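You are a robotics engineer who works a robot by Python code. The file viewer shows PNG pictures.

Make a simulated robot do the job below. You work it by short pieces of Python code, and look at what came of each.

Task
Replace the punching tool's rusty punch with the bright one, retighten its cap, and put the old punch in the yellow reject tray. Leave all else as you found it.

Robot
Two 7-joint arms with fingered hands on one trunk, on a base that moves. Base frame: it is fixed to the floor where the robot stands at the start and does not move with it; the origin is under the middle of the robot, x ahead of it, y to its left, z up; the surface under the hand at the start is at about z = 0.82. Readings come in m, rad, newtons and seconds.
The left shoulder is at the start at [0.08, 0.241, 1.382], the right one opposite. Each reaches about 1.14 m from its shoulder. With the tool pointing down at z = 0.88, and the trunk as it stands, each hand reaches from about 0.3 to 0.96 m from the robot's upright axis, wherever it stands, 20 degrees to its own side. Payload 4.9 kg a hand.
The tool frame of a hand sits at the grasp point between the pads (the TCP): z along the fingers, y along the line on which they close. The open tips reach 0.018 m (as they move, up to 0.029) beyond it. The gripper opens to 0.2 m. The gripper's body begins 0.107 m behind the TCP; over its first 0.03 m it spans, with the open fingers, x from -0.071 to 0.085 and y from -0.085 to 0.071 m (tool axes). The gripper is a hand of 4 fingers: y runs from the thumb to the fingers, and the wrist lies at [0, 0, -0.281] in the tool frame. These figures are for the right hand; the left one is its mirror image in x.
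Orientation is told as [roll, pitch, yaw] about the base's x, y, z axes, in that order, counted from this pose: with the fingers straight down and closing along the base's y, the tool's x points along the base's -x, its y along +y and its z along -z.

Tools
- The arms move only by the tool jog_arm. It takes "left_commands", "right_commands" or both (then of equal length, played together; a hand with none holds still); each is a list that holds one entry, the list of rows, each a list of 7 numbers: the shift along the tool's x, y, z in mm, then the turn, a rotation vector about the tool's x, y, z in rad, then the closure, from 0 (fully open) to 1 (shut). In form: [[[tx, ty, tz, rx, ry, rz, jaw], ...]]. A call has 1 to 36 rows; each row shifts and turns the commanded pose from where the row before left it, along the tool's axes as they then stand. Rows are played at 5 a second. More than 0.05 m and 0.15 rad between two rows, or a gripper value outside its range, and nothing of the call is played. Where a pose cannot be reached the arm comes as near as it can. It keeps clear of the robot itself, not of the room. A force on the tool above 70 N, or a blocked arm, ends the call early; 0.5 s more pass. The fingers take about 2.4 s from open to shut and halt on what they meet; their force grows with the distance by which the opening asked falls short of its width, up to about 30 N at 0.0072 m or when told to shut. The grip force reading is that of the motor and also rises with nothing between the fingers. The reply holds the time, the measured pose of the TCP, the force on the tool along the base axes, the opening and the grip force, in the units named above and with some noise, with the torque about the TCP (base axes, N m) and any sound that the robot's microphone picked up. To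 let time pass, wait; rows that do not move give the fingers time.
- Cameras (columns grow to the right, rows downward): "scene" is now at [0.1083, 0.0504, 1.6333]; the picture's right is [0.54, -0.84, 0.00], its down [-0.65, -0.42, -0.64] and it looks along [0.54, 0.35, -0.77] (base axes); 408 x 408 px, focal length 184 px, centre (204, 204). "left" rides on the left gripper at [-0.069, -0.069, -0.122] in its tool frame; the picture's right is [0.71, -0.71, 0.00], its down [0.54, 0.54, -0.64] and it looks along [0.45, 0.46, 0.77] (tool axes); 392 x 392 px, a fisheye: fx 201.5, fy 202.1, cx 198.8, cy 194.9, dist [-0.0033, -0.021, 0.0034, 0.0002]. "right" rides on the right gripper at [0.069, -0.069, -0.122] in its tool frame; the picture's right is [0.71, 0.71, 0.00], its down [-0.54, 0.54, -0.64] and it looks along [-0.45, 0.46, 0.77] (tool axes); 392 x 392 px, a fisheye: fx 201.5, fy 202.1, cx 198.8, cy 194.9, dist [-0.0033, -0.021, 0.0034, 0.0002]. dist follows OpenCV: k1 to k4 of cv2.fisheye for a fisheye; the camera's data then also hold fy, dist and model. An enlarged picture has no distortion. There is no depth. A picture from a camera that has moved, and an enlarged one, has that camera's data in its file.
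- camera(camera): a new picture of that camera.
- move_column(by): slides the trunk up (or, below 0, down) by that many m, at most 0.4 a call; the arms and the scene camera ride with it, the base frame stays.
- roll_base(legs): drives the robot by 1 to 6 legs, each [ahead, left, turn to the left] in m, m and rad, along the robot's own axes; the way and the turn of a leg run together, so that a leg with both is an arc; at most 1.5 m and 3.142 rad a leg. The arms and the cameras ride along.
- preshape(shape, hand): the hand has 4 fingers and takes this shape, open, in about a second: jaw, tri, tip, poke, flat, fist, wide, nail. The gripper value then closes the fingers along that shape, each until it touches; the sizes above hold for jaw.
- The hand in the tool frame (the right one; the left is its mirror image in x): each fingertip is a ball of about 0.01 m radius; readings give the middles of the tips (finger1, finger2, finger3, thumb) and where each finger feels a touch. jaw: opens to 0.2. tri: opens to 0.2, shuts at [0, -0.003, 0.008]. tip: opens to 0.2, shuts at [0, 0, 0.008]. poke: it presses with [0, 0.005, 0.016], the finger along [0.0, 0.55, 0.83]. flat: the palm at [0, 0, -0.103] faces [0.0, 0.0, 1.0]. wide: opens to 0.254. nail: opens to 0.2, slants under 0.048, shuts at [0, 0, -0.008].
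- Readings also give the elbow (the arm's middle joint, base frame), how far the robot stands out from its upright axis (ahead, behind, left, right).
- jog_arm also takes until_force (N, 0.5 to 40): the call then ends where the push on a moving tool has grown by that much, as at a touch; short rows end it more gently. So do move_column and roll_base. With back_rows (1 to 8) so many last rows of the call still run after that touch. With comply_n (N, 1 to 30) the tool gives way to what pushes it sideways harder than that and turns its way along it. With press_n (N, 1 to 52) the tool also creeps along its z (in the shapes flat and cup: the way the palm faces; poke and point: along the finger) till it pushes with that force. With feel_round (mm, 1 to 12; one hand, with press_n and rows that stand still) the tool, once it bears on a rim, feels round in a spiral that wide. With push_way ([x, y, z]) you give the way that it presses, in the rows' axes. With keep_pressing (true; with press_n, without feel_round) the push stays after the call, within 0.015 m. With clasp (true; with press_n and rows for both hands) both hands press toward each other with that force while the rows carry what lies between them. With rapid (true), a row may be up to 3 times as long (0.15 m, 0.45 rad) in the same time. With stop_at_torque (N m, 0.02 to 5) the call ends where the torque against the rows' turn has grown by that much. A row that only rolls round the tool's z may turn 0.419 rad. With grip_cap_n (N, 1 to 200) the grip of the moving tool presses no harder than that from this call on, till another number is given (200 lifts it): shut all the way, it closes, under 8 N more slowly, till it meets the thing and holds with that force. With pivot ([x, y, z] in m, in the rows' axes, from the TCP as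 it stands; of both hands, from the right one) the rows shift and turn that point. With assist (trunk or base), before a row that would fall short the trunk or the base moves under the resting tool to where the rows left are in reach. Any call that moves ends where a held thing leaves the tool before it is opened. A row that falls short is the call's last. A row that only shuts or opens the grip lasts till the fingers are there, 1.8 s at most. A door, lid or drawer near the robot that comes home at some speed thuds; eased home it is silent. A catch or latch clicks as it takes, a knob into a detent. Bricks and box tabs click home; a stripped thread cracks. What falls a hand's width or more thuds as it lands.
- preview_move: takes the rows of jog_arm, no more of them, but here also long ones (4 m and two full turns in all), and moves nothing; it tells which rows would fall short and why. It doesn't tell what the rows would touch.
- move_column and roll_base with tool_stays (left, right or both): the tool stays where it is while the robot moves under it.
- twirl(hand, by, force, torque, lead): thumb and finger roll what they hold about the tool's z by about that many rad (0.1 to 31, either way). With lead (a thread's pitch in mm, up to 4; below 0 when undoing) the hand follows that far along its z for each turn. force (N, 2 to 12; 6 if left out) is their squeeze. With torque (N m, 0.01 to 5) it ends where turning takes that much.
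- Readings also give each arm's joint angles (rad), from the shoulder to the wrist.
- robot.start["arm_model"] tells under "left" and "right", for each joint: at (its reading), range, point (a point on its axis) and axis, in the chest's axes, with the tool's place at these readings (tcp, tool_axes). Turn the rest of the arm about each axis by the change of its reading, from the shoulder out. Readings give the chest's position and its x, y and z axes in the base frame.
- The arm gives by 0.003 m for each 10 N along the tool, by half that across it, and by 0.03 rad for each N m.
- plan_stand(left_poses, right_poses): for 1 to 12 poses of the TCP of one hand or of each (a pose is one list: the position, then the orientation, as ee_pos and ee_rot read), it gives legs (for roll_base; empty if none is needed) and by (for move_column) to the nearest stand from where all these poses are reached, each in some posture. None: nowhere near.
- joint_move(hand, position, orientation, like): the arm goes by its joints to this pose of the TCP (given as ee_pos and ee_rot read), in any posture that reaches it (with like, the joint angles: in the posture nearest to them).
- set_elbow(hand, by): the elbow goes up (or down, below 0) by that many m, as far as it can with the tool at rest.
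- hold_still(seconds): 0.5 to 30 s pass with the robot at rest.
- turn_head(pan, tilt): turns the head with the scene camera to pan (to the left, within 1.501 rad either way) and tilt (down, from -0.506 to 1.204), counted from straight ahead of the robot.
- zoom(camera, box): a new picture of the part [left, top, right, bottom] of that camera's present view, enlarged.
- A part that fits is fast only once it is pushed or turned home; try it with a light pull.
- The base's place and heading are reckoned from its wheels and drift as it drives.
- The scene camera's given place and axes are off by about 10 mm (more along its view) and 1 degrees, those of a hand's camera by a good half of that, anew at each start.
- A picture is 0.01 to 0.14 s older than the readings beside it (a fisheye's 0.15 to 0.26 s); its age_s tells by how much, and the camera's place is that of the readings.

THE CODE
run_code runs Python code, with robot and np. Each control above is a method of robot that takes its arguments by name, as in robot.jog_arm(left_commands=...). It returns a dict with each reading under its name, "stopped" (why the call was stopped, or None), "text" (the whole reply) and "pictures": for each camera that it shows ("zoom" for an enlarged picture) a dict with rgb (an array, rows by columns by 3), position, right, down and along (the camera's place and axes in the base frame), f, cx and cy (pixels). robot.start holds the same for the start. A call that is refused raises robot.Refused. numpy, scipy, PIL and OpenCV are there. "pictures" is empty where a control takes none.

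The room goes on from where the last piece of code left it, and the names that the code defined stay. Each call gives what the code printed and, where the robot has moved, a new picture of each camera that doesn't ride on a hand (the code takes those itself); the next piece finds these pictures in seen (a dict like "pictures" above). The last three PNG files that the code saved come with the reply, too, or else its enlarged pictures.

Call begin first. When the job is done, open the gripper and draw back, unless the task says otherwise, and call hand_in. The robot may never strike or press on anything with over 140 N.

Request:
begin()

```text
The code runs in /workdir/runs/start0.
clock: 0.0
left_ee_pos: [0.3498, 0.4732, 1.0998]
left_ee_rot: [-0.003, 0.002, 0.0]
left_contact_force: [-0.3, -0.3, 0.7]
left_moment: [-0.02, 0.0, 0.01]
left_grip_width: 0.1998
left_grip_force: 0.1
left_shape: jaw
left_fingertips: [[-0.1102, 0.0002, 0.0083], [0.0, 0.1107, 0.0077], [0.1096, -0.0003, 0.0085], [-0.0003, -0.1102, 0.0081]]
left_joint angles: [-1.312, -1.161, 1.763, 2.501, 1.459, -2.007, 2.178]
left_elbow: [0.0139, 0.6495, 1.2115]
right_ee_pos: [0.5835, 0.0755, 1.1365]
right_ee_rot: [-0.001, 0.001, 0.0]
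right_contact_force: [0.7, 0.6, 0.2]
right_moment: [0.01, 0.0, 0.01]
right_grip_width: 0.2003
right_grip_force: 0.1
right_shape: jaw
right_fingertips: [[0.1096, -0.0006, 0.0085], [0.0, 0.1093, 0.0088], [-0.1091, 0.0006, 0.0081], [0.0004, -0.1095, 0.0081]]
right_joint angles: [0.227, 1.239, -1.183, 1.833, 1.319, -2.012, -0.087]
right_elbow: [0.5039, -0.2994, 1.2512]
trunk travel left (down, up): [-0.4, 0.44]
robot x, y, heading: [-0.0006, -0.0007, 0.0]
stands out: [0.703, 0.3, 0.743, 0.371]
chest position: [0.0046, 0.0027, 1.3818]
chest axes: [[1.0, 0.0, -0.0033], [0.0, 1.0, -0.0022], [0.0033, 0.0022, 1.0]]
head pan, tilt: [0.571, 0.873]
at 0 s; pictures: scene
```

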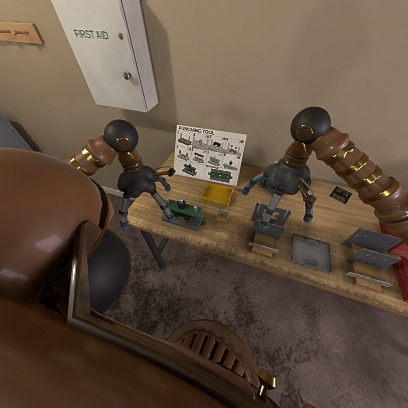

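```python
from PIL import Image
import json
def save(p,name,scale=1):
    im=Image.fromarray(np.asarray(p['rgb']).astype(np.uint8))
    if scale!=1: im=im.resize((int(im.width*scale),int(im.height*scale)),Image.LANCZOS)
    im.save(name)
print(robot.start.keys())
print(robot.start['arm_model'])
r=robot.zoom(camera='scene',box=[170,118,254,202]); save(r['pictures']['zoom'],'a.png',2); print(r['text'])
r=robot.zoom(camera='scene',box=[155,175,240,260]); save(r['pictures']['zoom'],'b.png',2)
r=robot.zoom(camera='scene',box=[235,160,408,333]); save(r['pictures']['zoom'],'c.png',2)
print({k:(v if k!='rgb' else v.shape) for k,v in r['pictures']['zoom'].items()})
```

```text
dict_keys(['stopped', 'text', 'clock', 'left_ee_pos', 'left_ee_rot', 'left_contact_force', 'left_moment', 'left_grip_width', 'left_grip_force', 'left_shape', 'left_fingertips', 'left_joint angles', 'left_elbow', 'right_ee_pos', 'right_ee_rot', 'right_contact_force', 'right_moment', 'right_grip_width', 'right_grip_force', 'right_shape', 'right_fingertips', 'right_joint angles', 'right_elbow', 'trunk travel left (down, up)', 'robot x, y, heading', 'stands out', 'chest position', 'chest axes', 'head pan, tilt', 'pictures', 'arm_model'])
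{'left': {'at': [-1.31249, -1.16012, 1.76191, 2.50106, 1.45875, -2.00765, 2.17765], 'range': [[-1.8675, 1.8675], [-1.15192, 2.16421], [-2.56563, 2.56563], [0.03491, 2.56563], [-2.86234, 2.86234], [-2.00713, 2.00713], [-3.00197, 3.00197]], 'point': [[0.0751, 0.2377, 0.1112], [0.0754, 0.2379, 0.0009], [0.0442, 0.357, -0.0525], [0.0097, 0.6481, -0.1697], [0.1329, 0.6124, -0.1175], [0.3412, 0.467, 0.002], [0.3415, 0.4673, -0.068]], 'axis': [[-0.0033, -0.0022, 1.0], [-0.9668, -0.2554, -0.0038], [0.2329, -0.8873, 0.3981], [0.2868, -0.3285, -0.8999], [-0.7421, 0.5179, -0.4255], [-0.57, -0.8216, -0.006], [-0.0056, -0.0034, 1.0]], 'slides': [False, False, False, False, False, False, False], 'tcp': [0.3427, 0.468, -0.2787], 'tool_axes': [[-1.0, -0.0003, -0.0056], [-0.0003, 1.0, 0.0034], [0.0056, 0.0034, -1.0]]}, 'right': {'at': [0.22619, 1.23936, -1.18368, 1.83207, 1.31964, -2.01289, -0.08779], 'range': [[-1.8675, 1.8675], [-1.15192, 2.16421], [-2.56563, 2.56563], [0.03491, 2.56563], [-2.86234, 2.86234], [-2.00713, 2.00713], [-3.00197, 3.00197]], 'point': [[0.0751, -0.2442, 0.1102], [0.0754, -0.2439, -0.0001], [0.1992, -0.2723, -0.0434], [0.5015, -0.3022, -0.1296], [0.552, -0.1826, -0.0817], [0.5736, 0.0698, 0.0393], [0.574, 0.07, -0.0307]], 'axis': [[0.0033, 0.0022, -1.0], [-0.2242, -0.9745, -0.0029], [0.9226, -0.2113, -0.3229], [0.2062, -0.4374, 0.8753], [0.0767, 0.899, 0.4311], [0.9961, -0.0876, 0.0055], [0.0058, 0.0032, -1.0]], 'slides': [False, False, False, False, False, False, False], 'tcp': [0.5752, 0.0707, -0.2414], 'tool_axes': [[-1.0, -0.0001, -0.0058], [-0.0001, 1.0, 0.0032], [0.0058, 0.0032, -1.0]]}}
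4.86 times; it has an f, cx and cy of its own
{'position': array([0.1083, 0.0504, 1.6333]), 'right': array([ 0.5407, -0.8412,  0.    ]), 'down': array([-0.6466, -0.4157, -0.6396]), 'along': array([ 0.5381,  0.3458, -0.7687]), 'f': 434.9, 'cx': -73.1, 'cy': 103.8, 'age_s': 0.114, 'rgb': (408, 408, 3)}
at 0 s; pictures: a.png, b.png, c.png
```

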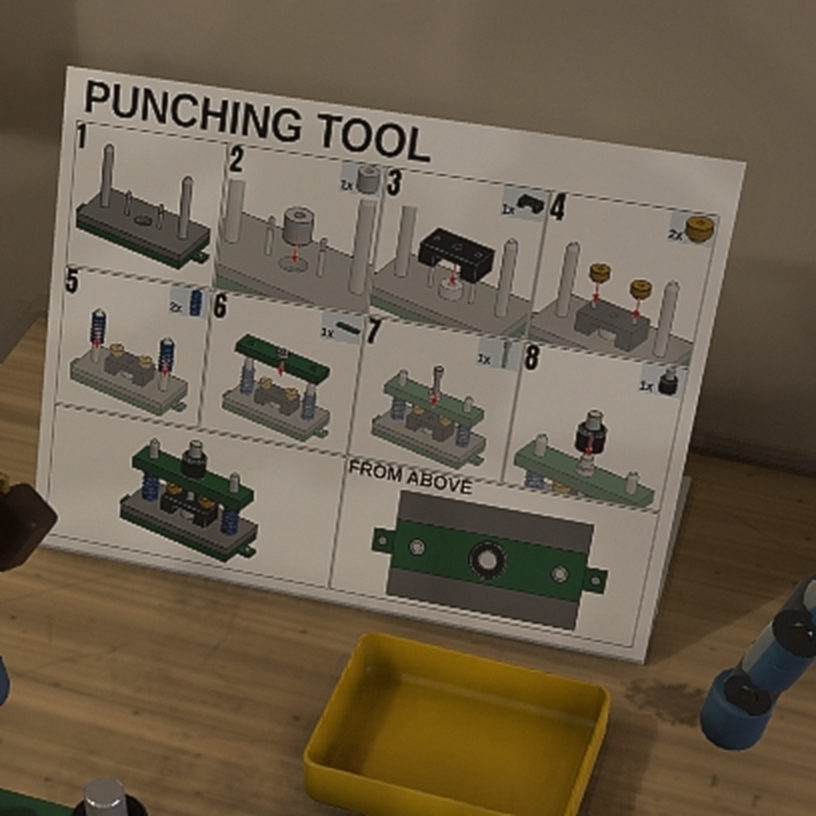

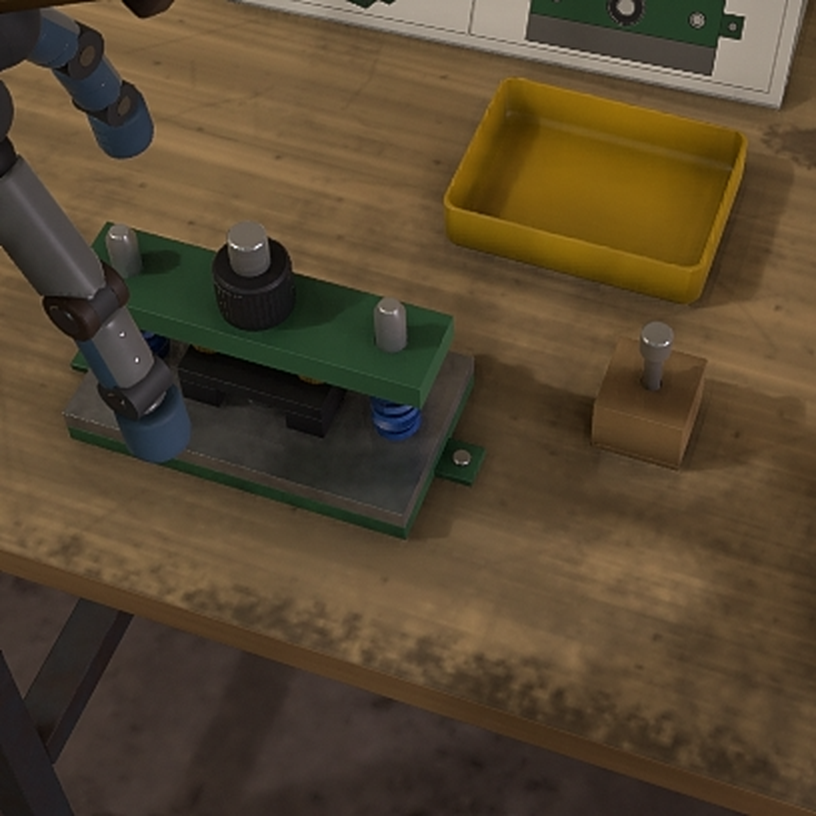

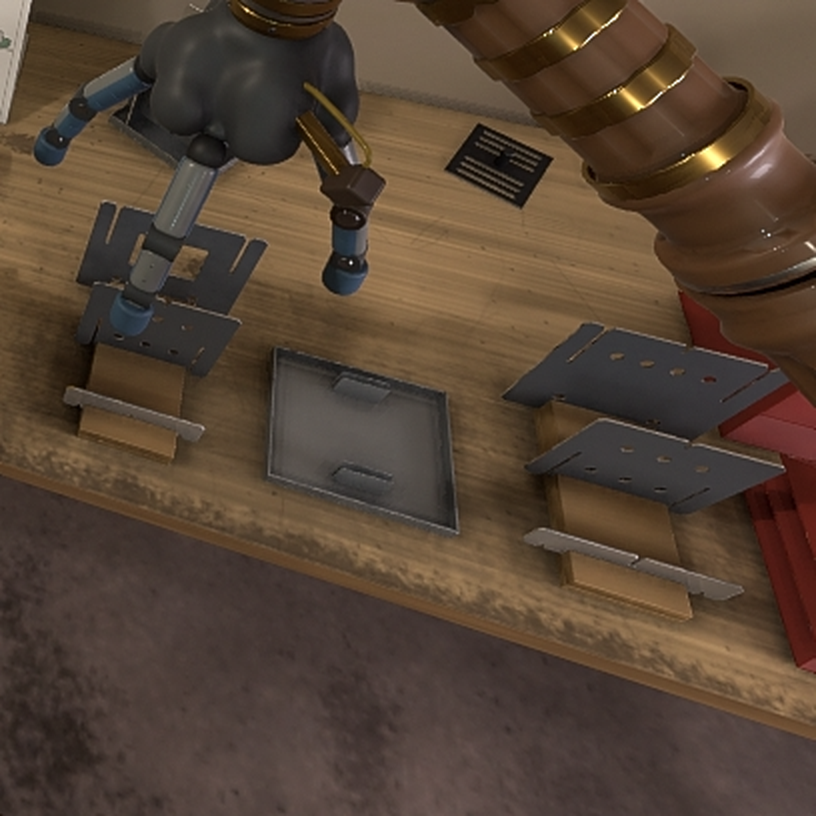

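```python
r=robot.zoom(camera='scene',box=[203,148,243,188]); save(r['pictures']['zoom'],'a.png',2); print(r['text'])
r=robot.camera(camera='left'); save(r['pictures']['left'],'b.png',2); print(r['text']); print({k:(v if k!='rgb' else v.shape) for k,v in r['pictures']['left'].items()})
r=robot.camera(camera='right'); save(r['pictures']['right'],'c.png',2)
print({k:(v if k!='rgb' else v.shape) for k,v in r['pictures']['right'].items()})
```

```text
10.20 times; it has an f, cx and cy of its own
taken
{'position': array([0.4193, 0.4038, 1.221 ]), 'right': array([-7.060e-01, -7.082e-01,  4.000e-04]), 'down': array([-0.5425,  0.5411,  0.6427]), 'along': array([-0.4553,  0.4535, -0.7662]), 'f': 201.5, 'cx': 198.8, 'cy': 194.9, 'fy': 202.1, 'dist': array([-0.0033, -0.021 ,  0.0034,  0.0002]), 'model': 'fisheye', 'age_s': 0.227, 'rgb': (392, 392, 3)}
{'position': array([0.5137, 0.0069, 1.2589]), 'right': array([-7.068e-01,  7.074e-01,  5.000e-04]), 'down': array([0.5423, 0.5414, 0.6425]), 'along': array([ 0.4543,  0.4543, -0.7663]), 'f': 201.5, 'cx': 198.8, 'cy': 194.9, 'fy': 202.1, 'dist': array([-0.0033, -0.021 ,  0.0034,  0.0002]), 'model': 'fisheye', 'age_s': 0.239, 'rgb': (392, 392, 3)}
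at 0 s; pictures: a.png, b.png, c.png
```

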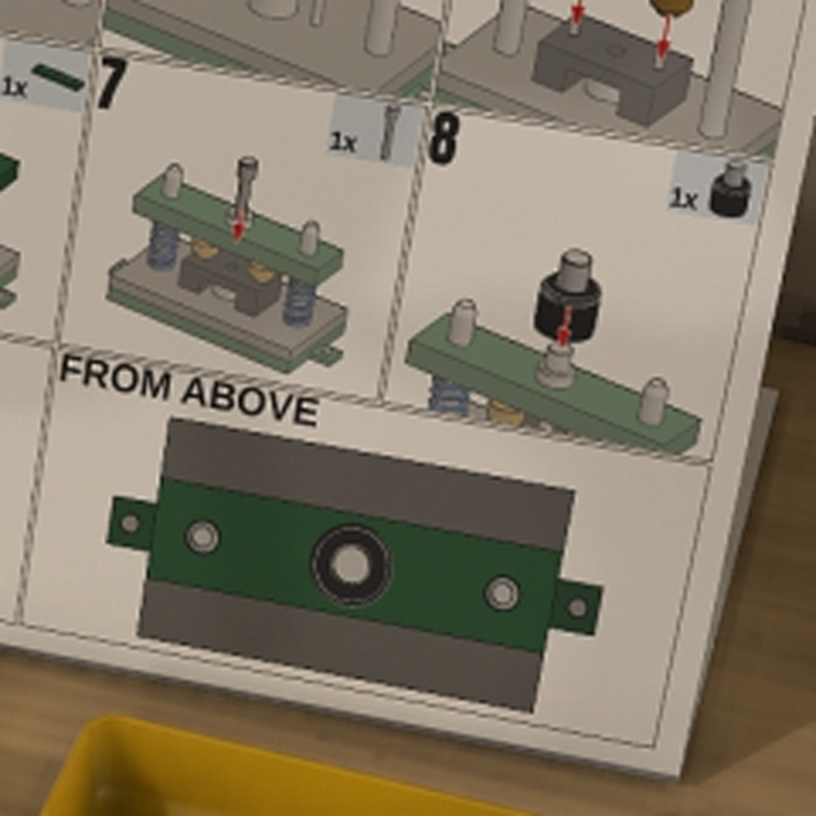

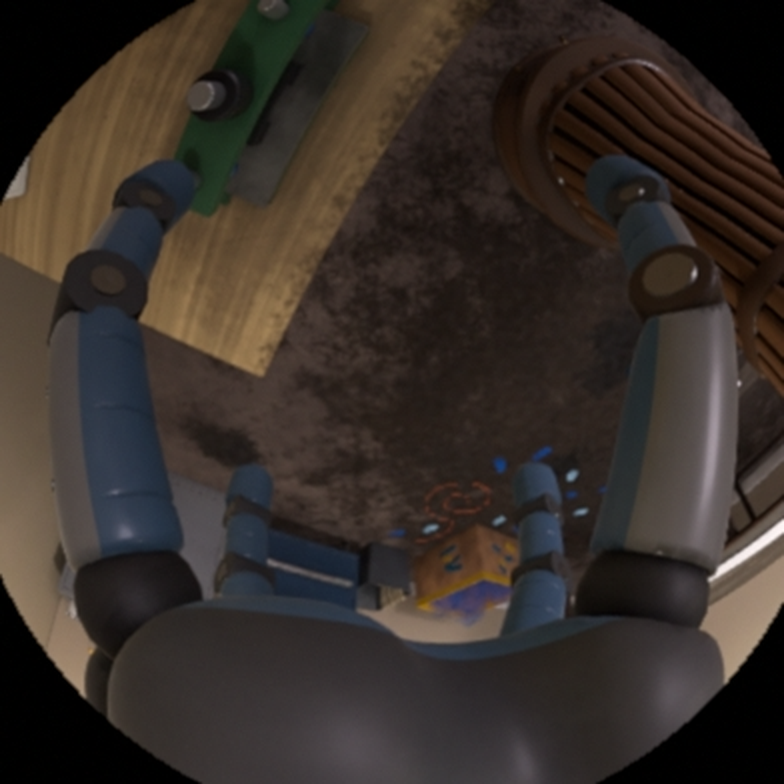

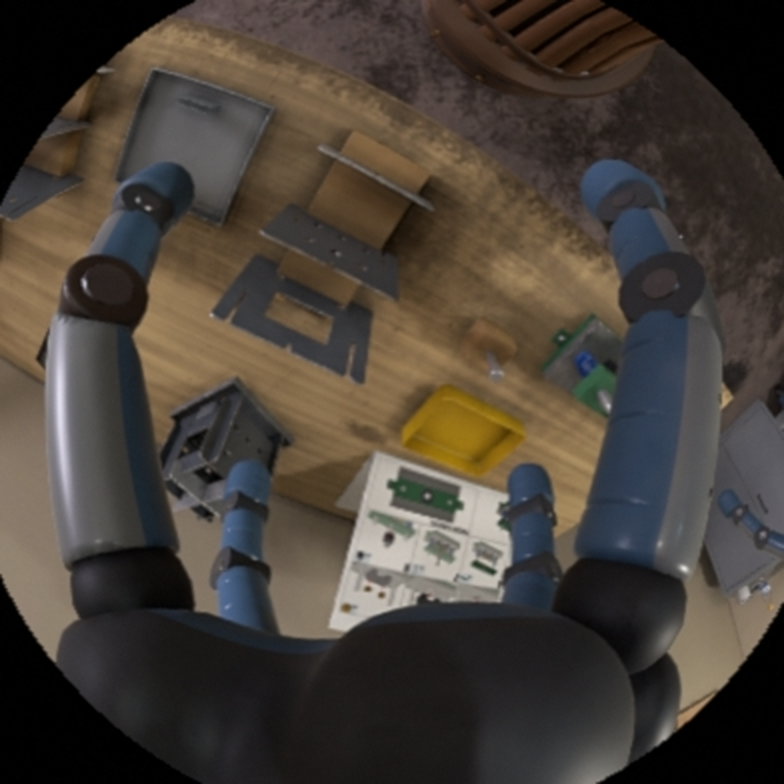

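```python
import cv2
from scipy.spatial.transform import Rotation as Rot
def ray(p,u,v):
    if p.get('model')=='fisheye':
        K=np.array([[p['f'],0,p['cx']],[0,p['fy'],p['cy']],[0,0,1]])
        xy=cv2.fisheye.undistortPoints(np.array([[[u,v]]],float),K,np.array(p['dist'],float))[0,0]
    else:
        xy=[(u-p['cx'])/p['f'],(v-p['cy'])/p.get('fy',p['f'])]
    d=xy[0]*np.array(p['right'])+xy[1]*np.array(p['down'])+np.array(p['along'])
    return np.array(p['position']),d/np.linalg.norm(d)
def onz(p,u,v,z):
    o,d=ray(p,u,v); return o+d*(z-o[2])/d[2]
def tri(rays):
    A=np.zeros((3,3));b=np.zeros(3)
    for o,d in rays:
        M=np.eye(3)-np.outer(d,d);A+=M;b+=M@o
    x=np.linalg.solve(A,b)
    return x,[float(np.linalg.norm(np.cross(x-o,d))) for o,d in rays]
def proj(p,X):
    d=np.array(X)-p['position']; c=np.array([d@p['right'],d@p['down'],d@p['along']])
    if p.get('model')=='fisheye':
        K=np.array([[p['f'],0,p['cx']],[0,p['fy'],p['cy']],[0,0,1]])
        return cv2.fisheye.projectPoints(c.reshape(1,1,3),np.zeros(3),np.zeros(3),K,np.array(p['dist'],float))[0][0,0]
    return np.array([p['cx']+p['f']*c[0]/c[2],p['cy']+p.get('fy',p['f'])*c[1]/c[2]])
R0=np.diag([-1.,1,-1])
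def RofE(e): return Rot.from_euler('xyz',e).as_matrix()@R0
def EofR(R): return Rot.from_matrix(R@R0.T).as_euler('xyz')
sb=robot.zoom(camera='scene',box=[155,175,240,260])['pictures']['zoom']
L0=robot.camera(camera='left')['pictures']['left']; Rr0=robot.camera(camera='right')['pictures']['right']
print('cap top',tri([ray(sb,247/2,237/2),ray(L0,201/2,96/2)]))
print('pillar R',tri([ray(sb,390/2,305/2),ray(L0,268/2,6/2)]))
print('punch top',tri([ray(sb,657/2,335/2),ray(Rr0,497/2,375/2)]))
for n,(u,v) in dict(blockFL=(595,445),blockFR=(680,468),baseFL=(70,435),baseFR=(405,538),trayFL=(450,240),trayFR=(695,303),edge1=(0,550),edge2=(816,790),posterFR=(780,105)).items():
    print(n,onz(sb,u/2,v/2,0.82).round(3))
```

```text
cap top (array([0.53781554, 0.47201107, 0.95197118]), [0.009582224833013115, 0.009582224833013171])
pillar R (array([0.55818512, 0.39736807, 0.92216739]), [0.00957263055899338, 0.009572630558993338])
punch top (array([0.62376734, 0.26879246, 0.92290522]), [0.0015638170590517272, 0.001563817059051581])
blockFL [0.614 0.293 0.82 ]
blockFR [0.626 0.246 0.82 ]
baseFL [0.462 0.542 0.82 ]
baseFR [0.507 0.348 0.82 ]
trayFL [0.696 0.443 0.82 ]
trayFR [0.733 0.294 0.82 ]
edge1 [0.385 0.525 0.82 ]
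edge2 [0.498 0.103 0.82 ]
posterFR [0.91  0.326 0.82 ]
at 0 s; pictures: 008_zoom.png
```

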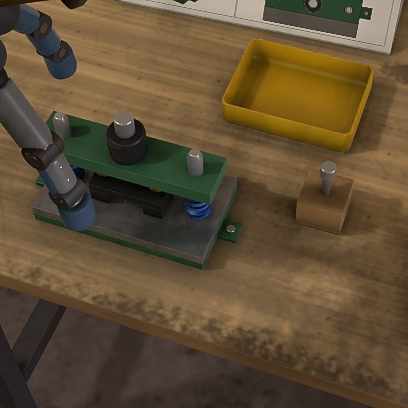

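```python
r=robot.turn_head(pan=1.45,tilt=0.7)
save(robot.camera(camera='scene')['pictures']['scene'],'a.png',2)
r=robot.turn_head(pan=0.0,tilt=0.8)
save(robot.camera(camera='scene')['pictures']['scene'],'b.png',2)
print(r['text'])
```

```text
clock: 3.6
left_ee_pos: [0.35, 0.4731, 1.0997]
left_ee_rot: [-0.003, 0.002, 0.0]
left_contact_force: [-0.6, 0.5, 0.0]
left_moment: [-0.01, 0.01, -0.01]
left_grip_width: 0.1998
left_grip_force: 0.2
left_shape: jaw
left_fingertips: [[-0.1102, 0.0002, 0.0083], [0.0, 0.1107, 0.0077], [0.1096, -0.0003, 0.0085], [-0.0003, -0.1102, 0.0081]]
left_joint angles: [-1.314, -1.161, 1.763, 2.499, 1.461, -2.007, 2.178]
left_elbow: [0.0126, 0.6533, 1.2141]
right_ee_pos: [0.5831, 0.0756, 1.1367]
right_ee_rot: [-0.001, 0.003, 0.0]
right_contact_force: [0.3, 0.5, -0.4]
right_moment: [0.0, -0.01, 0.02]
right_grip_width: 0.2003
right_grip_force: 0.1
right_shape: jaw
right_fingertips: [[0.1096, -0.0006, 0.0085], [0.0, 0.1093, 0.0088], [-0.1091, 0.0006, 0.0081], [0.0004, -0.1095, 0.0081]]
right_joint angles: [0.225, 1.239, -1.183, 1.833, 1.321, -2.014, -0.087]
right_elbow: [0.5041, -0.3013, 1.2512]
trunk travel left (down, up): [-0.4, 0.44]
robot x, y, heading: [-0.0006, -0.0007, 0.0]
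stands out: [0.702, 0.3, 0.743, 0.37]
chest position: [0.0046, 0.0027, 1.3818]
chest axes: [[1.0, 0.0, -0.0033], [0.0, 1.0, -0.0022], [0.0033, 0.0022, 1.0]]
head pan, tilt: [0.002, 0.798]
at 4 s; pictures: scene, a.png, b.png
```

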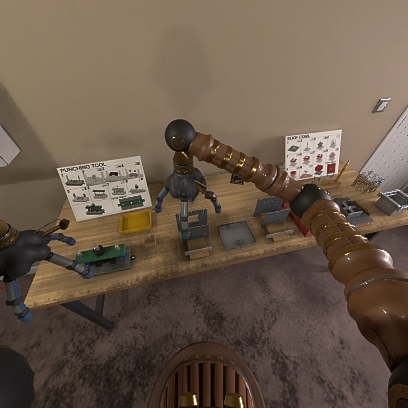

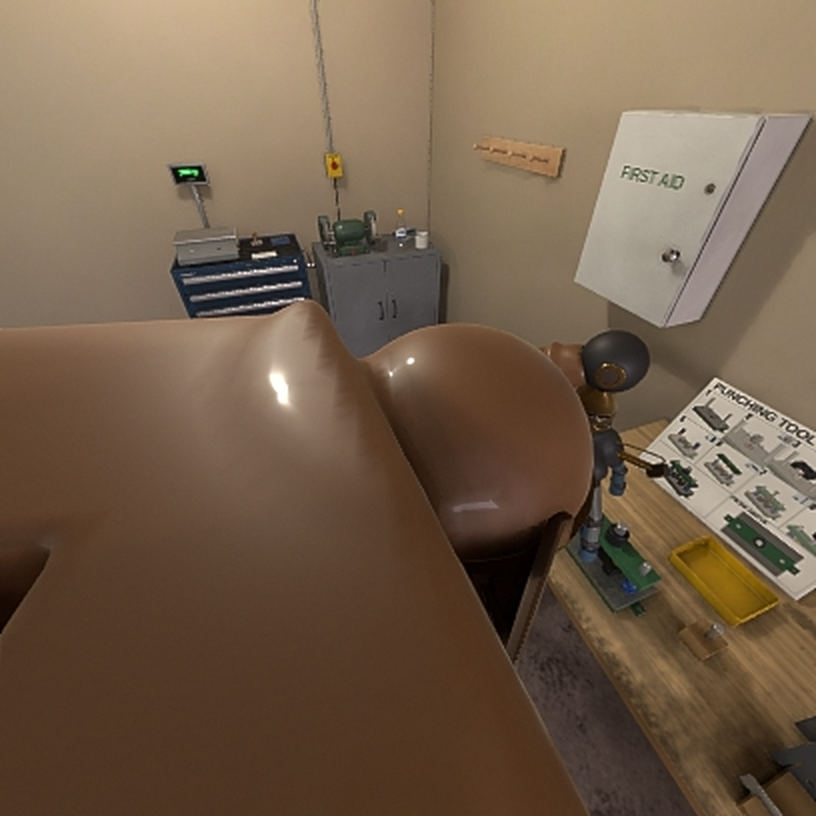

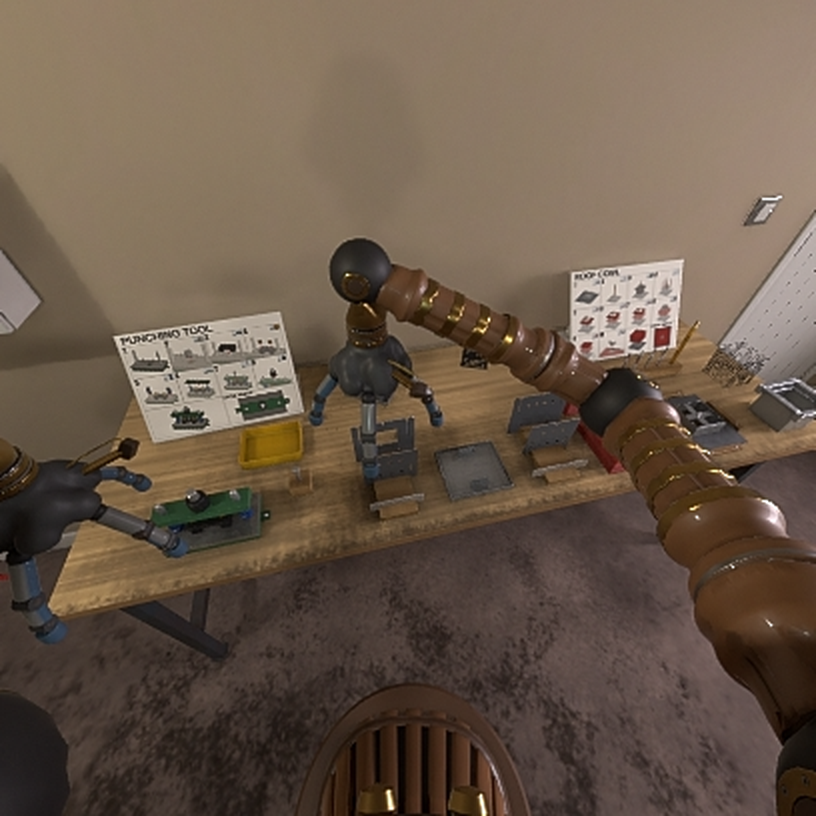

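```python
p=seen['scene']
print(onz(p,225/2,655/2,0.0),onz(p,50/2,615/2,0.82),onz(p,630/2,490/2,0.82))
a=onz(p,50/2,615/2,0.82);b=onz(p,630/2,490/2,0.82);print(np.degrees(np.arctan2(b[0]-a[0],a[1]-b[1])))
r=robot.roll_base(legs=[[0,0,0.25],[0.0,0.27,0]])
print(r['text'])
r=robot.turn_head(pan=0.0,tilt=0.95)
```

```text
[0.42296598 0.68695469 0.        ] [0.34191016 0.71863708 0.82      ] [ 0.63149158 -0.56388396  0.82      ]
12.723501092425497
clock: 6.5
left_ee_pos: [0.1427, 0.8161, 1.0978]
left_ee_rot: [-0.006, 0.003, 0.26]
left_contact_force: [-0.4, 0.3, 0.1]
left_moment: [-0.04, 0.0, 0.03]
left_grip_width: 0.1998
left_grip_force: 0.0
left_shape: jaw
left_fingertips: [[-0.1102, 0.0002, 0.0083], [0.0, 0.1107, 0.0077], [0.1096, -0.0003, 0.0085], [-0.0003, -0.1102, 0.0081]]
left_joint angles: [-1.318, -1.161, 1.765, 2.503, 1.463, -2.009, 2.185]
left_elbow: [-0.2235, 0.9027, 1.2102]
right_ee_pos: [0.4698, 0.4924, 1.1351]
right_ee_rot: [-0.005, 0.001, 0.259]
right_contact_force: [0.3, 0.1, -0.2]
right_moment: [-0.05, -0.03, -0.01]
right_grip_width: 0.2003
right_grip_force: 0.0
right_shape: jaw
right_fingertips: [[0.1096, -0.0006, 0.0085], [0.0, 0.1093, 0.0088], [-0.1091, 0.0006, 0.0081], [0.0004, -0.1095, 0.0081]]
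right_joint angles: [0.23, 1.239, -1.183, 1.836, 1.321, -2.016, -0.087]
right_elbow: [0.4909, 0.1077, 1.2495]
trunk travel left (down, up): [-0.4, 0.44]
robot x, y, heading: [-0.0752, 0.2674, 0.266]
stands out: [0.702, 0.3, 0.747, 0.368]
chest position: [-0.0705, 0.2765, 1.3811]
chest axes: [[0.9664, 0.2571, -0.0033], [-0.2571, 0.9664, -0.0054], [0.0018, 0.0061, 1.0]]
head pan, tilt: [0.002, 0.798]
at 8 s; pictures: scene
```

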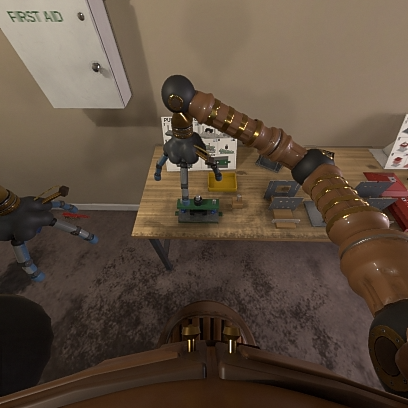

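```python
S={'r':None,'jaw':{'left':0.0,'right':0.0}}
def upd(r):
    if 'left_ee_pos' in r: S['r']=r
    return r
def pose(h):
    r=S['r']; return np.array(r[h+'_ee_pos']),RofE(r[h+'_ee_rot'])
def still(t=0.5): return upd(robot.hold_still(seconds=t))
def brief(h,r=None):
    r=r or S['r']
    print(h,'t',r['clock'],'pos',np.round(r[h+'_ee_pos'],4),'rot',np.round(r[h+'_ee_rot'],3),'F',r[h+'_contact_force'],'M',r[h+'_moment'],'w',r[h+'_grip_width'],'gf',r[h+'_grip_force'],'stopped',r['stopped'])
def extra(r):
    keys=('clock','left_','right_','trunk travel','robot x','stands out','chest ','head pan')
    for l in r['text'].split('\n'):
        if not l.startswith(keys) or 'touch' in l: print('   >>',l)
def mkrows(p0,Ra,p1,Rb,j0,j1,step=0.03,astep=0.12,n=None):
    rv=Rot.from_matrix(Ra.T@Rb).as_rotvec()
    n=n or max(1,int(np.ceil(np.linalg.norm(p1-p0)/step)),int(np.ceil(np.linalg.norm(rv)/astep)))
    rows=[];Rc=Ra.copy()
    for i in range(n):
        d=Rc.T@(p1-p0)/n*1000
        rows.append([*map(float,d),*map(float,rv/n),float(j1)])
        Rc=Rc@Rot.from_rotvec(rv/n).as_matrix()
    return rows
def jog(h,rows,**kw):
    r=upd(robot.jog_arm(**{h+'_commands':[rows]},**kw)); S['jaw'][h]=rows[-1][6]; return r
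def goto(h,p=None,R=None,jaw=None,step=0.03,astep=0.12,quiet=False,**kw):
    p0,Ra=pose(h)
    p=p0 if p is None else np.array(p,float); R=Ra if R is None else R
    j=S['jaw'][h] if jaw is None else jaw
    rows=mkrows(p0,Ra,p,R,j,j,step,astep)
    while rows:
        r=jog(h,rows[:36],**kw); rows=rows[36:]
        if r['stopped']: break
    if not quiet: brief(h); extra(r)
    return r
def prev(h,p,R):
    p0,Ra=pose(h); rows=mkrows(p0,Ra,np.array(p,float),R,0,S['jaw'][h],0.045,0.14)
    r=robot.preview_move(**{h+'_commands':[rows]}); print(r['text'])
def Ry(yaw): return RofE([0,0,yaw])
def cam(c): return robot.camera(camera=c)['pictures'][c]
def zoomat(c,X,half=40,p=None):
    p=p or cam(c); u,v=proj(p,X); n=p['rgb'].shape[0]
    u=min(max(u,half),n-half); v=min(max(v,half),n-half)
    return robot.zoom(camera=c,box=[int(round(u-half)),int(round(v-half)),int(round(u-half))+2*half,int(round(v-half))+2*half])['pictures']['zoom']
still()
R1=cam('right'); save(R1,'a.png',2)
s1=zoomat('scene',[0.57,0.40,0.88],42); save(s1,'b.png',2)
z1=zoomat('right',[0.535,0.47,0.92],60,R1); save(z1,'c.png',2)
```

```text
at 8 s; pictures: scene, a.png, b.png, c.png
```

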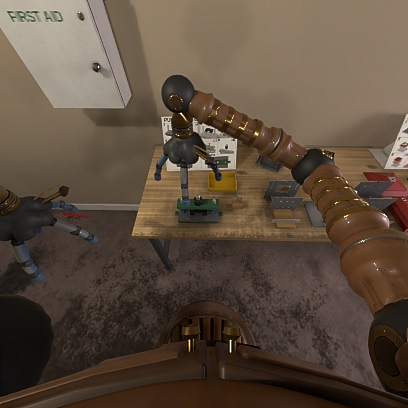

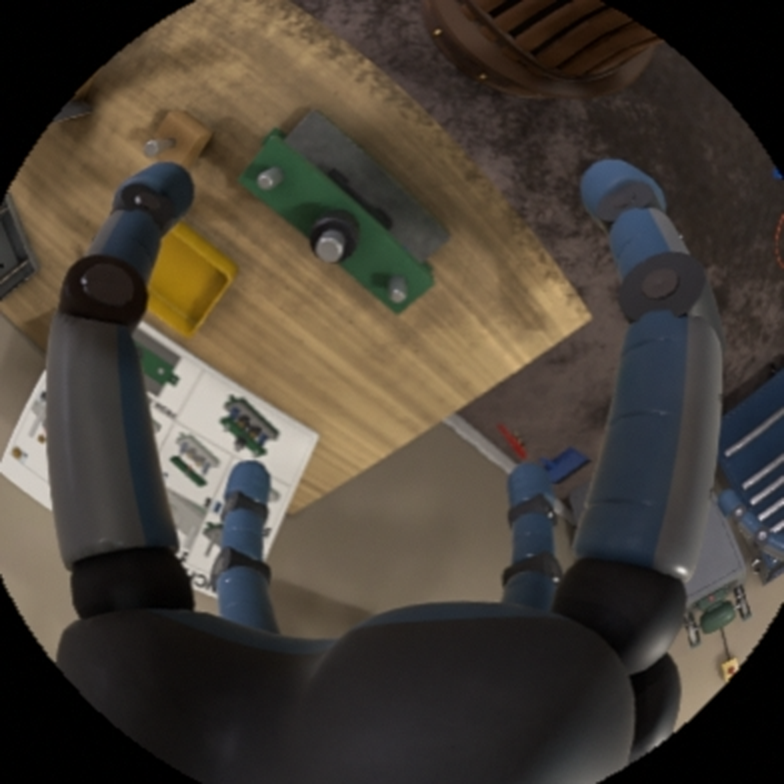

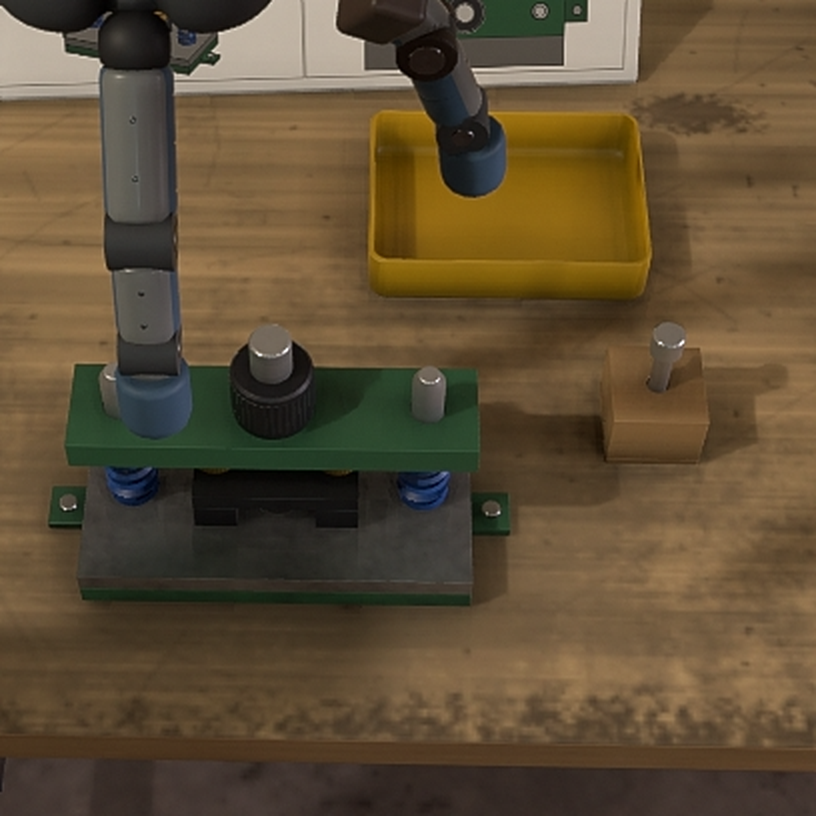

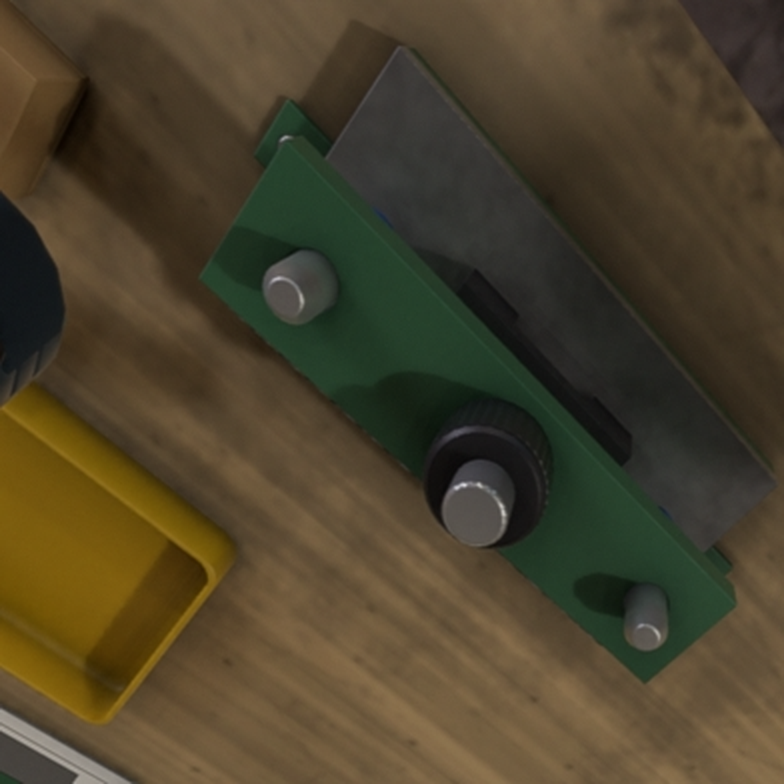

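```python
print('cap top',tri([ray(s1,270/2,341/2),ray(z1,475/2,516/2)]))
print('pillar R',tri([ray(s1,429/2,374/2),ray(z1,284/2,296/2)]))
print('punch top',tri([ray(s1,668/2,335/2),ray(R1,150/2,148/2)]))
print('plate FR',tri([ray(s1,479/2,452/2),ray(z1,288/2,141/2)]))
print('plate BR',tri([ray(s1,478/2,369/2),ray(z1,200/2,275/2)]))
print('base FR',tri([ray(s1,472/2,581/2),ray(z1,398/2,47/2)]))
print(pose('right'))
for yaw in (-1.3,-0.5,1.0,1.8): prev('right',[0.54,0.43,1.10],Ry(yaw))
```

```text
cap top (array([0.51103349, 0.46199026, 0.99029144]), [0.007498354201466287, 0.0074983542014662365])
pillar R (array([0.53900311, 0.39365232, 0.94674709]), [0.008022741545156845, 0.008022741545156831])
punch top (array([0.64267294, 0.28233316, 0.88034682]), [0.00677551944141689, 0.006775519441416791])
plate FR (array([0.52251789, 0.36395167, 0.9146991 ]), [0.008483513973893918, 0.008483513973894036])
plate BR (array([0.57113214, 0.37505849, 0.91387609]), [0.008764334489698966, 0.008764334489698941])
base FR (array([0.49203957, 0.35620469, 0.8472527 ]), [0.008420213422615785, 0.008420213422615907])
(array([0.4707, 0.4914, 1.137 ]), array([[-9.66646092e-01, -2.56114872e-01, -7.10531940e-04],
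       [-2.56113905e-01,  9.66645836e-01, -1.22276028e-03],
       [ 9.99999833e-04, -9.99999333e-04, -9.99999000e-01]]))
every row is in reach
right fingertips at the last pose, as now bent (base frame): [[0.509, 0.533, 1.092], [0.644, 0.458, 1.092], [0.568, 0.324, 1.092], [0.433, 0.399, 1.092]]
every row is in reach
right fingertips at the last pose, as now bent (base frame): [[0.443, 0.481, 1.092], [0.591, 0.524, 1.092], [0.634, 0.376, 1.093], [0.486, 0.332, 1.092]]
every row is in reach
right fingertips at the last pose, as now bent (base frame): [[0.48, 0.337, 1.092], [0.447, 0.487, 1.092], [0.597, 0.52, 1.092], [0.631, 0.369, 1.092]]
every row is in reach
right fingertips at the last pose, as now bent (base frame): [[0.563, 0.322, 1.092], [0.432, 0.403, 1.092], [0.514, 0.535, 1.092], [0.646, 0.454, 1.092]]
at 8 s; pictures: scene
```

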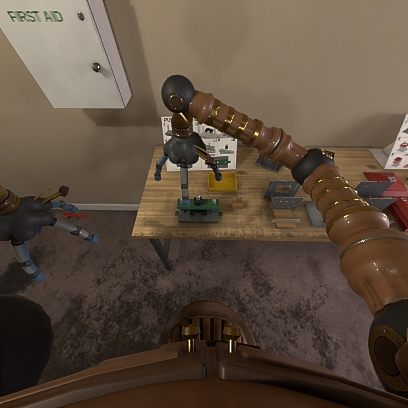

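```python
V=[]
def view(h,targets,half=33,wait=0.5):
    still(wait)
    p,R=pose(h); full=cam(h)
    zs={k:zoomat(h,X,half,full) for k,X in targets.items()}
    v=dict(h=h,p=p,R=R,full=full,z=zs); V.append(v); return v
def montage(ims,name,cols=3,scale=1):
    ims=[np.asarray(i['rgb'] if isinstance(i,dict) else i).astype(np.uint8) for i in ims]
    H=max(i.shape[0] for i in ims);W=max(i.shape[1] for i in ims);rows=(len(ims)+cols-1)//cols
    M=np.zeros((rows*H,cols*W,3),np.uint8)
    for k,i in enumerate(ims): M[(k//cols)*H:(k//cols)*H+i.shape[0],(k%cols)*W:(k%cols)*W+i.shape[1]]=i
    save({'rgb':M},name,scale)
T={'cap':[0.535,0.465,0.96],'punch':[0.63,0.28,0.90],'pilR':[0.553,0.394,0.93],'pilL':[0.517,0.535,0.93]}
for yaw in (0.26,-1.3,1.8):
    goto('right',[0.54,0.44,1.09],Ry(yaw)); view('right',T)
montage([v['full'] for v in V],'a.png',3)
montage([v['z'][k] for v in V for k in T],'b.png',4)
```

```text
right t 10.0 pos [0.54   0.4392 1.0893] rot [-0.001  0.001  0.259] F [-0.5, 0.6, 0.1] M [0.01, 0.01, 0.0] w 0.2003 gf 0.1 stopped None
   >> right joints allow a turn about the tool's z of: [3.316, -2.793]
right t 13.6 pos [0.5391 0.4394 1.0916] rot [ 1.000e-03 -5.000e-03 -1.297e+00] F [0.8, -0.1, -0.2] M [0.03, -0.01, -0.01] w 0.2003 gf 0.1 stopped None
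   >> right joints allow a turn about the tool's z of: [1.745, -4.189]
right t 19.8 pos [0.5382 0.4403 1.0887] rot [ 0.005 -0.007  1.794] F [-0.3, -1.6, 0.4] M [0.01, 0.02, -0.03] w 0.2003 gf 0.0 stopped None
   >> right joints allow a turn about the tool's z of: [4.712, -1.222]
at 20 s; pictures: scene, a.png, b.png
```

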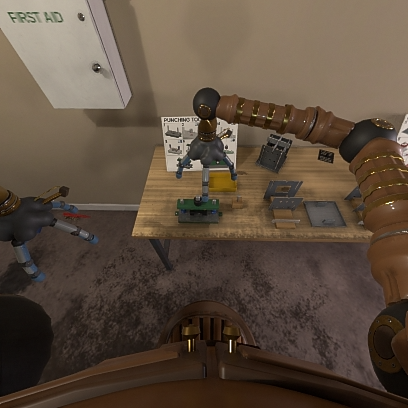

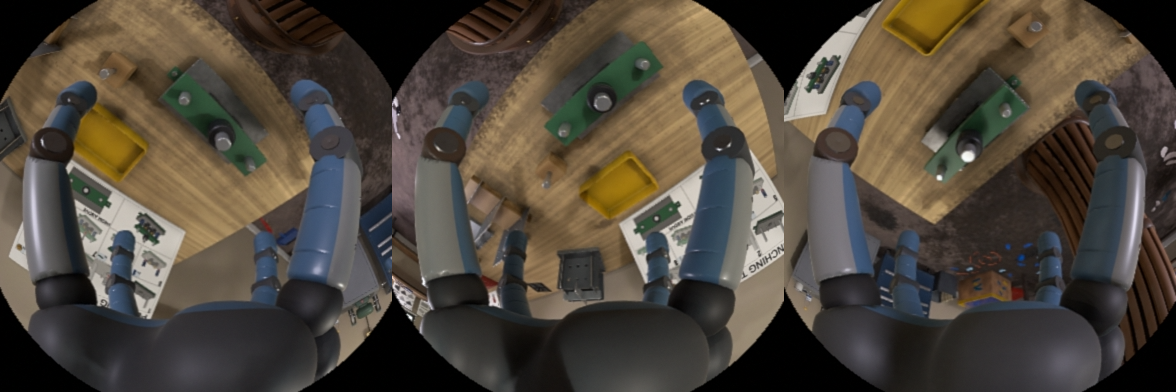

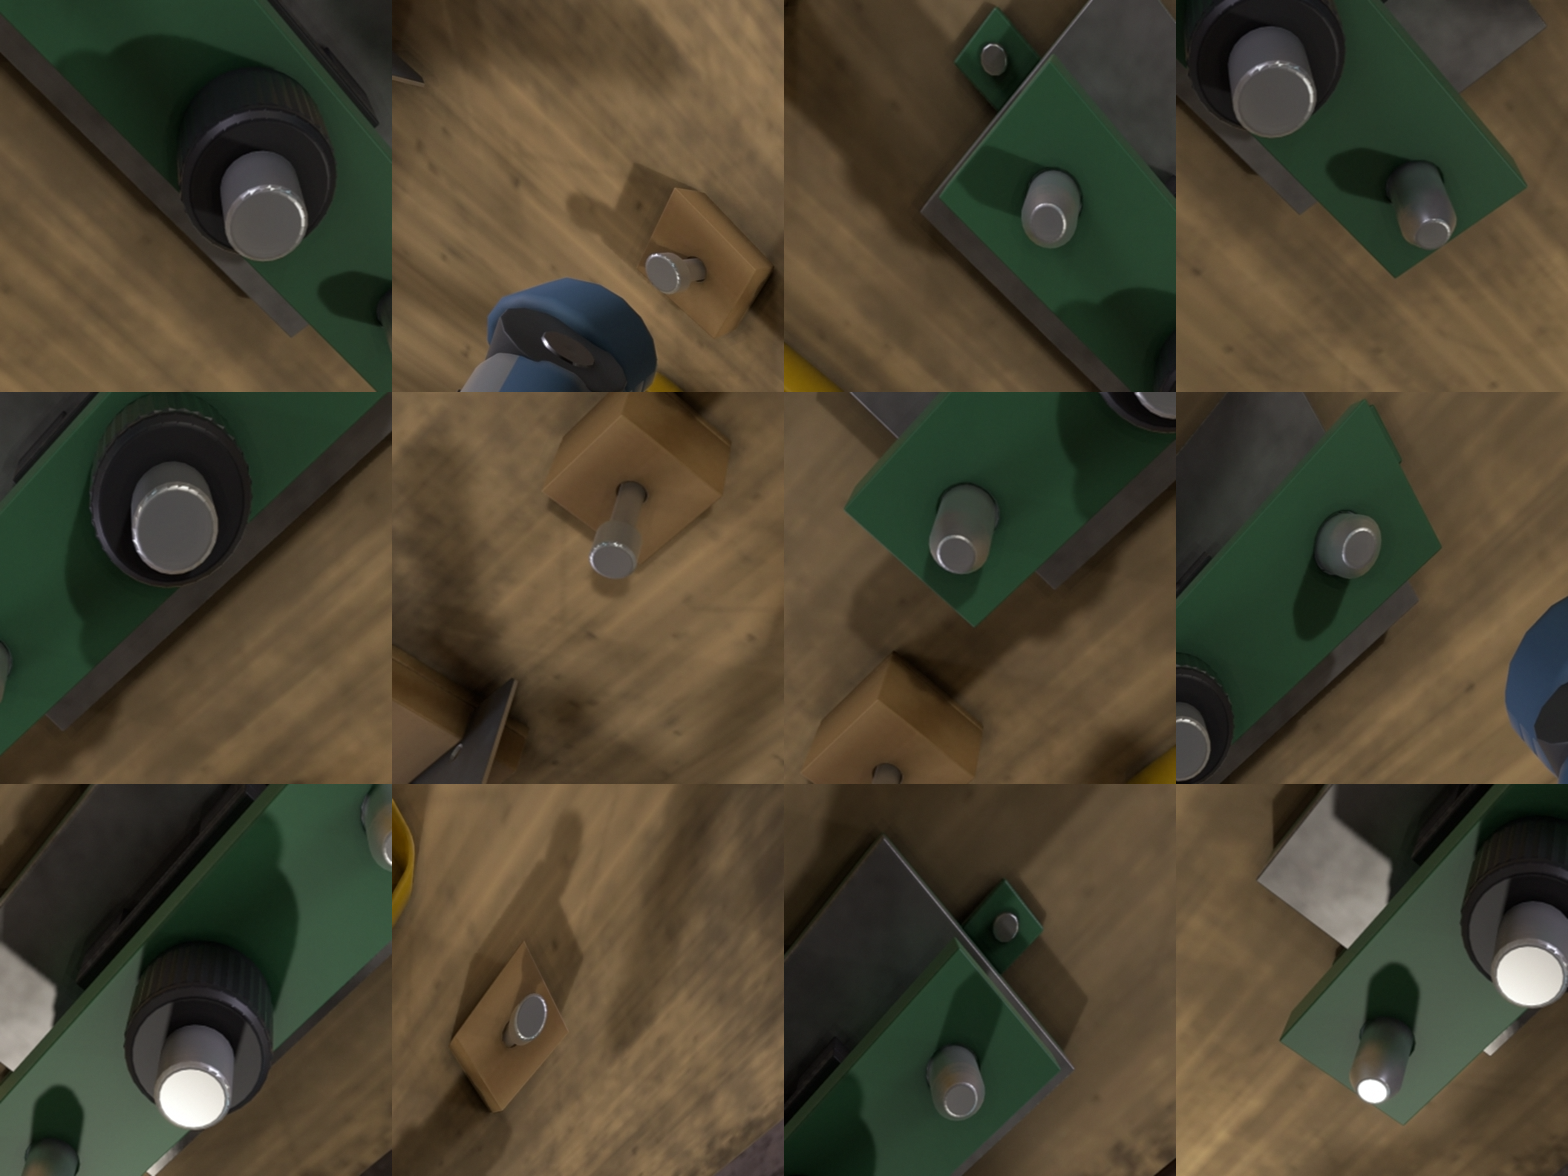

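```python
from scipy.optimize import least_squares
OBS=[]  # (hand, Rtool, pic, name, u, v)
def ob(vi,zk,name,u,v):
    vv=V[vi]; OBS.append((vv['h'],vv['R'],vv['z'][zk] if zk!='full' else vv['full'],name,u,v))
for vi,L in enumerate([
 [('cap','cap',265.5,224.5),('punch','punch',270,273),('pilR','pilR',265,221),('pilL','pilL',259,233),('pilR','boltR',208,57),('pilR','BR',156,198),('pilR','FR',266,58),('pilL','BL',220,277),('pilL','FL',350,187)],
 [('cap','cap',174.5,136),('punch','punch',220,168),('pilR','pilR',172,161),('pilL','pilL',182,155),('pilR','FR',61,117),('pilR','BR',191,235),('pilL','BL',266,155),('pilL','FL',186,9)],
 [('cap','cap',194,313),('punch','punch',139,233),('pilR','pilR',177,317),('pilL','pilL',196,306),('pilR','boltR',223,143),('pilR','BR',174,163),('pilR','FR',277,285),('pilL','BL',105,256),('pilL','FL',228,341)]]):
    for zk,n,u,v in L: ob(vi,zk,n,u,v)
CAL={'left':np.zeros(6),'right':np.zeros(6)}
def cray(h,R,p,u,v,c=None):
    c=CAL[h] if c is None else c
    o,d=ray(p,u,v); return o+R@c[:3], R@Rot.from_rotvec(c[3:]).as_matrix()@R.T@d
def cpic(h,R,p):
    c=CAL[h]; q=dict(p); Q=R@Rot.from_rotvec(c[3:]).as_matrix()@R.T
    q['position']=p['position']+R@c[:3]
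    for k in ('right','down','along'): q[k]=Q@p[k]
    return q
def bundle(verbose=True):
    names=sorted({o[3] for o in OBS}); names=[n for n in names if sum(o[3]==n for o in OBS)>1]
    obs=[o for o in OBS if o[3] in names]
    X0=[tri([cray(o[0],o[1],o[2],o[4],o[5]) for o in obs if o[3]==n])[0] for n in names]
    raw=[ray(o[2],o[4],o[5]) for o in obs]
    def res(x):
        cs={'left':x[:6],'right':x[6:12]}; X=x[12:].reshape(-1,3); out=[]
        dR={h:Rot.from_rotvec(cs[h][3:]).as_matrix() for h in cs}
        for o,(oo,d) in zip(obs,raw):
            R=o[1]; oo=oo+R@cs[o[0]][:3]; d=R@dR[o[0]]@R.T@d
            out+=list(np.cross(X[names.index(o[3])]-oo,d)/0.0005)
        for h in cs: out+=list(cs[h][:3]/0.005)+list(cs[h][3:]/0.008)
        return np.array(out)
    s=least_squares(res,np.r_[CAL['left'],CAL['right'],np.ravel(X0)])
    CAL['left']=s.x[:6];CAL['right']=s.x[6:12]
    sd=np.sqrt(np.diag(np.linalg.inv(s.jac.T@s.jac)))
    P={n:s.x[12+3*i:15+3*i] for i,n in enumerate(names)}
    if verbose:
        print('cal',{h:np.round(CAL[h],4) for h in CAL},np.round(sd[:12],4))
        e=np.linalg.norm(s.fun[:3*len(obs)].reshape(-1,3),axis=1)*0.5
        for i,n in enumerate(names): print(n,np.round(P[n],4),'sd',np.round(sd[12+3*i:15+3*i],4),'res mm',[round(float(e[k]),2) for k,o in enumerate(obs) if o[3]==n])
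    return P
P=bundle()
```

```text
cal {'left': array([0., 0., 0., 0., 0., 0.]), 'right': array([-0.0035,  0.007 , -0.0037, -0.0075, -0.0021, -0.0028])} [0.005  0.005  0.005  0.008  0.008  0.008  0.0036 0.0033 0.0049 0.0035
 0.0035 0.0079]
BL [0.5171 0.5632 0.951 ] sd [0.0016 0.0066 0.0151] res mm [0.62, 0.84, 0.46]
BR [0.561  0.3901 0.951 ] sd [0.0013 0.0027 0.0151] res mm [0.72, 0.58, 0.44]
FL [0.4745 0.5515 0.9524] sd [0.0036 0.006  0.0151] res mm [0.45, 0.1, 0.38]
FR [0.5179 0.3789 0.9509] sd [0.0013 0.0033 0.0151] res mm [1.0, 1.05, 0.65]
boltR [0.5415 0.373  0.8724] sd [0.0007 0.0037 0.0194] res mm [0.35, 0.35]
cap [0.5177 0.4708 0.9989] sd [0.0012 0.0017 0.0126] res mm [0.87, 0.18, 0.73]
pilL [0.5009 0.5363 0.976 ] sd [0.0022 0.0052 0.0138] res mm [0.58, 0.2, 0.7]
pilR [0.5337 0.4058 0.9764] sd [0.0005 0.0019 0.0138] res mm [1.02, 0.52, 0.79]
punch [0.6137 0.3101 0.936 ] sd [0.0042 0.0071 0.0161] res mm [0.54, 0.88, 0.37]
at 20 s; pictures: none, as the robot has not moved
```

```python
T={'cap':P['cap']-[0,0,0.01],'punch':P['punch']-[0,0,0.01],'pilR':P['pilR']-[0,0,0.015],'pilL':P['pilL']-[0,0,0.015]}
for pos,yaw in (([0.52,0.52,1.10],1.0),([0.57,0.33,1.08],0.26),([0.62,0.36,1.08],-0.6)):
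    goto('right',pos,Ry(yaw)); view('right',T)
montage([v['full'] for v in V[3:]],'a.png',3)
montage([v['z'][k] for v in V[3:] for k in T],'b.png',4)
```

```text
right t 22.4 pos [0.5214 0.519  1.0996] rot [-4.000e-03 -1.000e-03  1.001e+00] F [0.1, -0.8, -0.6] M [0.03, 0.03, -0.03] w 0.2003 gf 0.2 stopped None
   >> right joints allow a turn about the tool's z of: [4.014, -2.094]
right t 24.8 pos [0.5681 0.3301 1.0796] rot [ 0.003 -0.004  0.257] F [0.0, 0.3, 0.4] M [0.0, -0.02, 0.04] w 0.2003 gf 0.1 stopped None
   >> right joints allow a turn about the tool's z of: [3.316, -2.618]
right t 27.3 pos [0.6183 0.3602 1.0786] rot [-0.006  0.002 -0.602] F [-0.2, 0.0, 0.7] M [0.0, 0.01, -0.01] w 0.2003 gf 0.0 stopped None
   >> right joints allow a turn about the tool's z of: [2.618, -3.316]
at 28 s; pictures: scene, a.png, b.png
```

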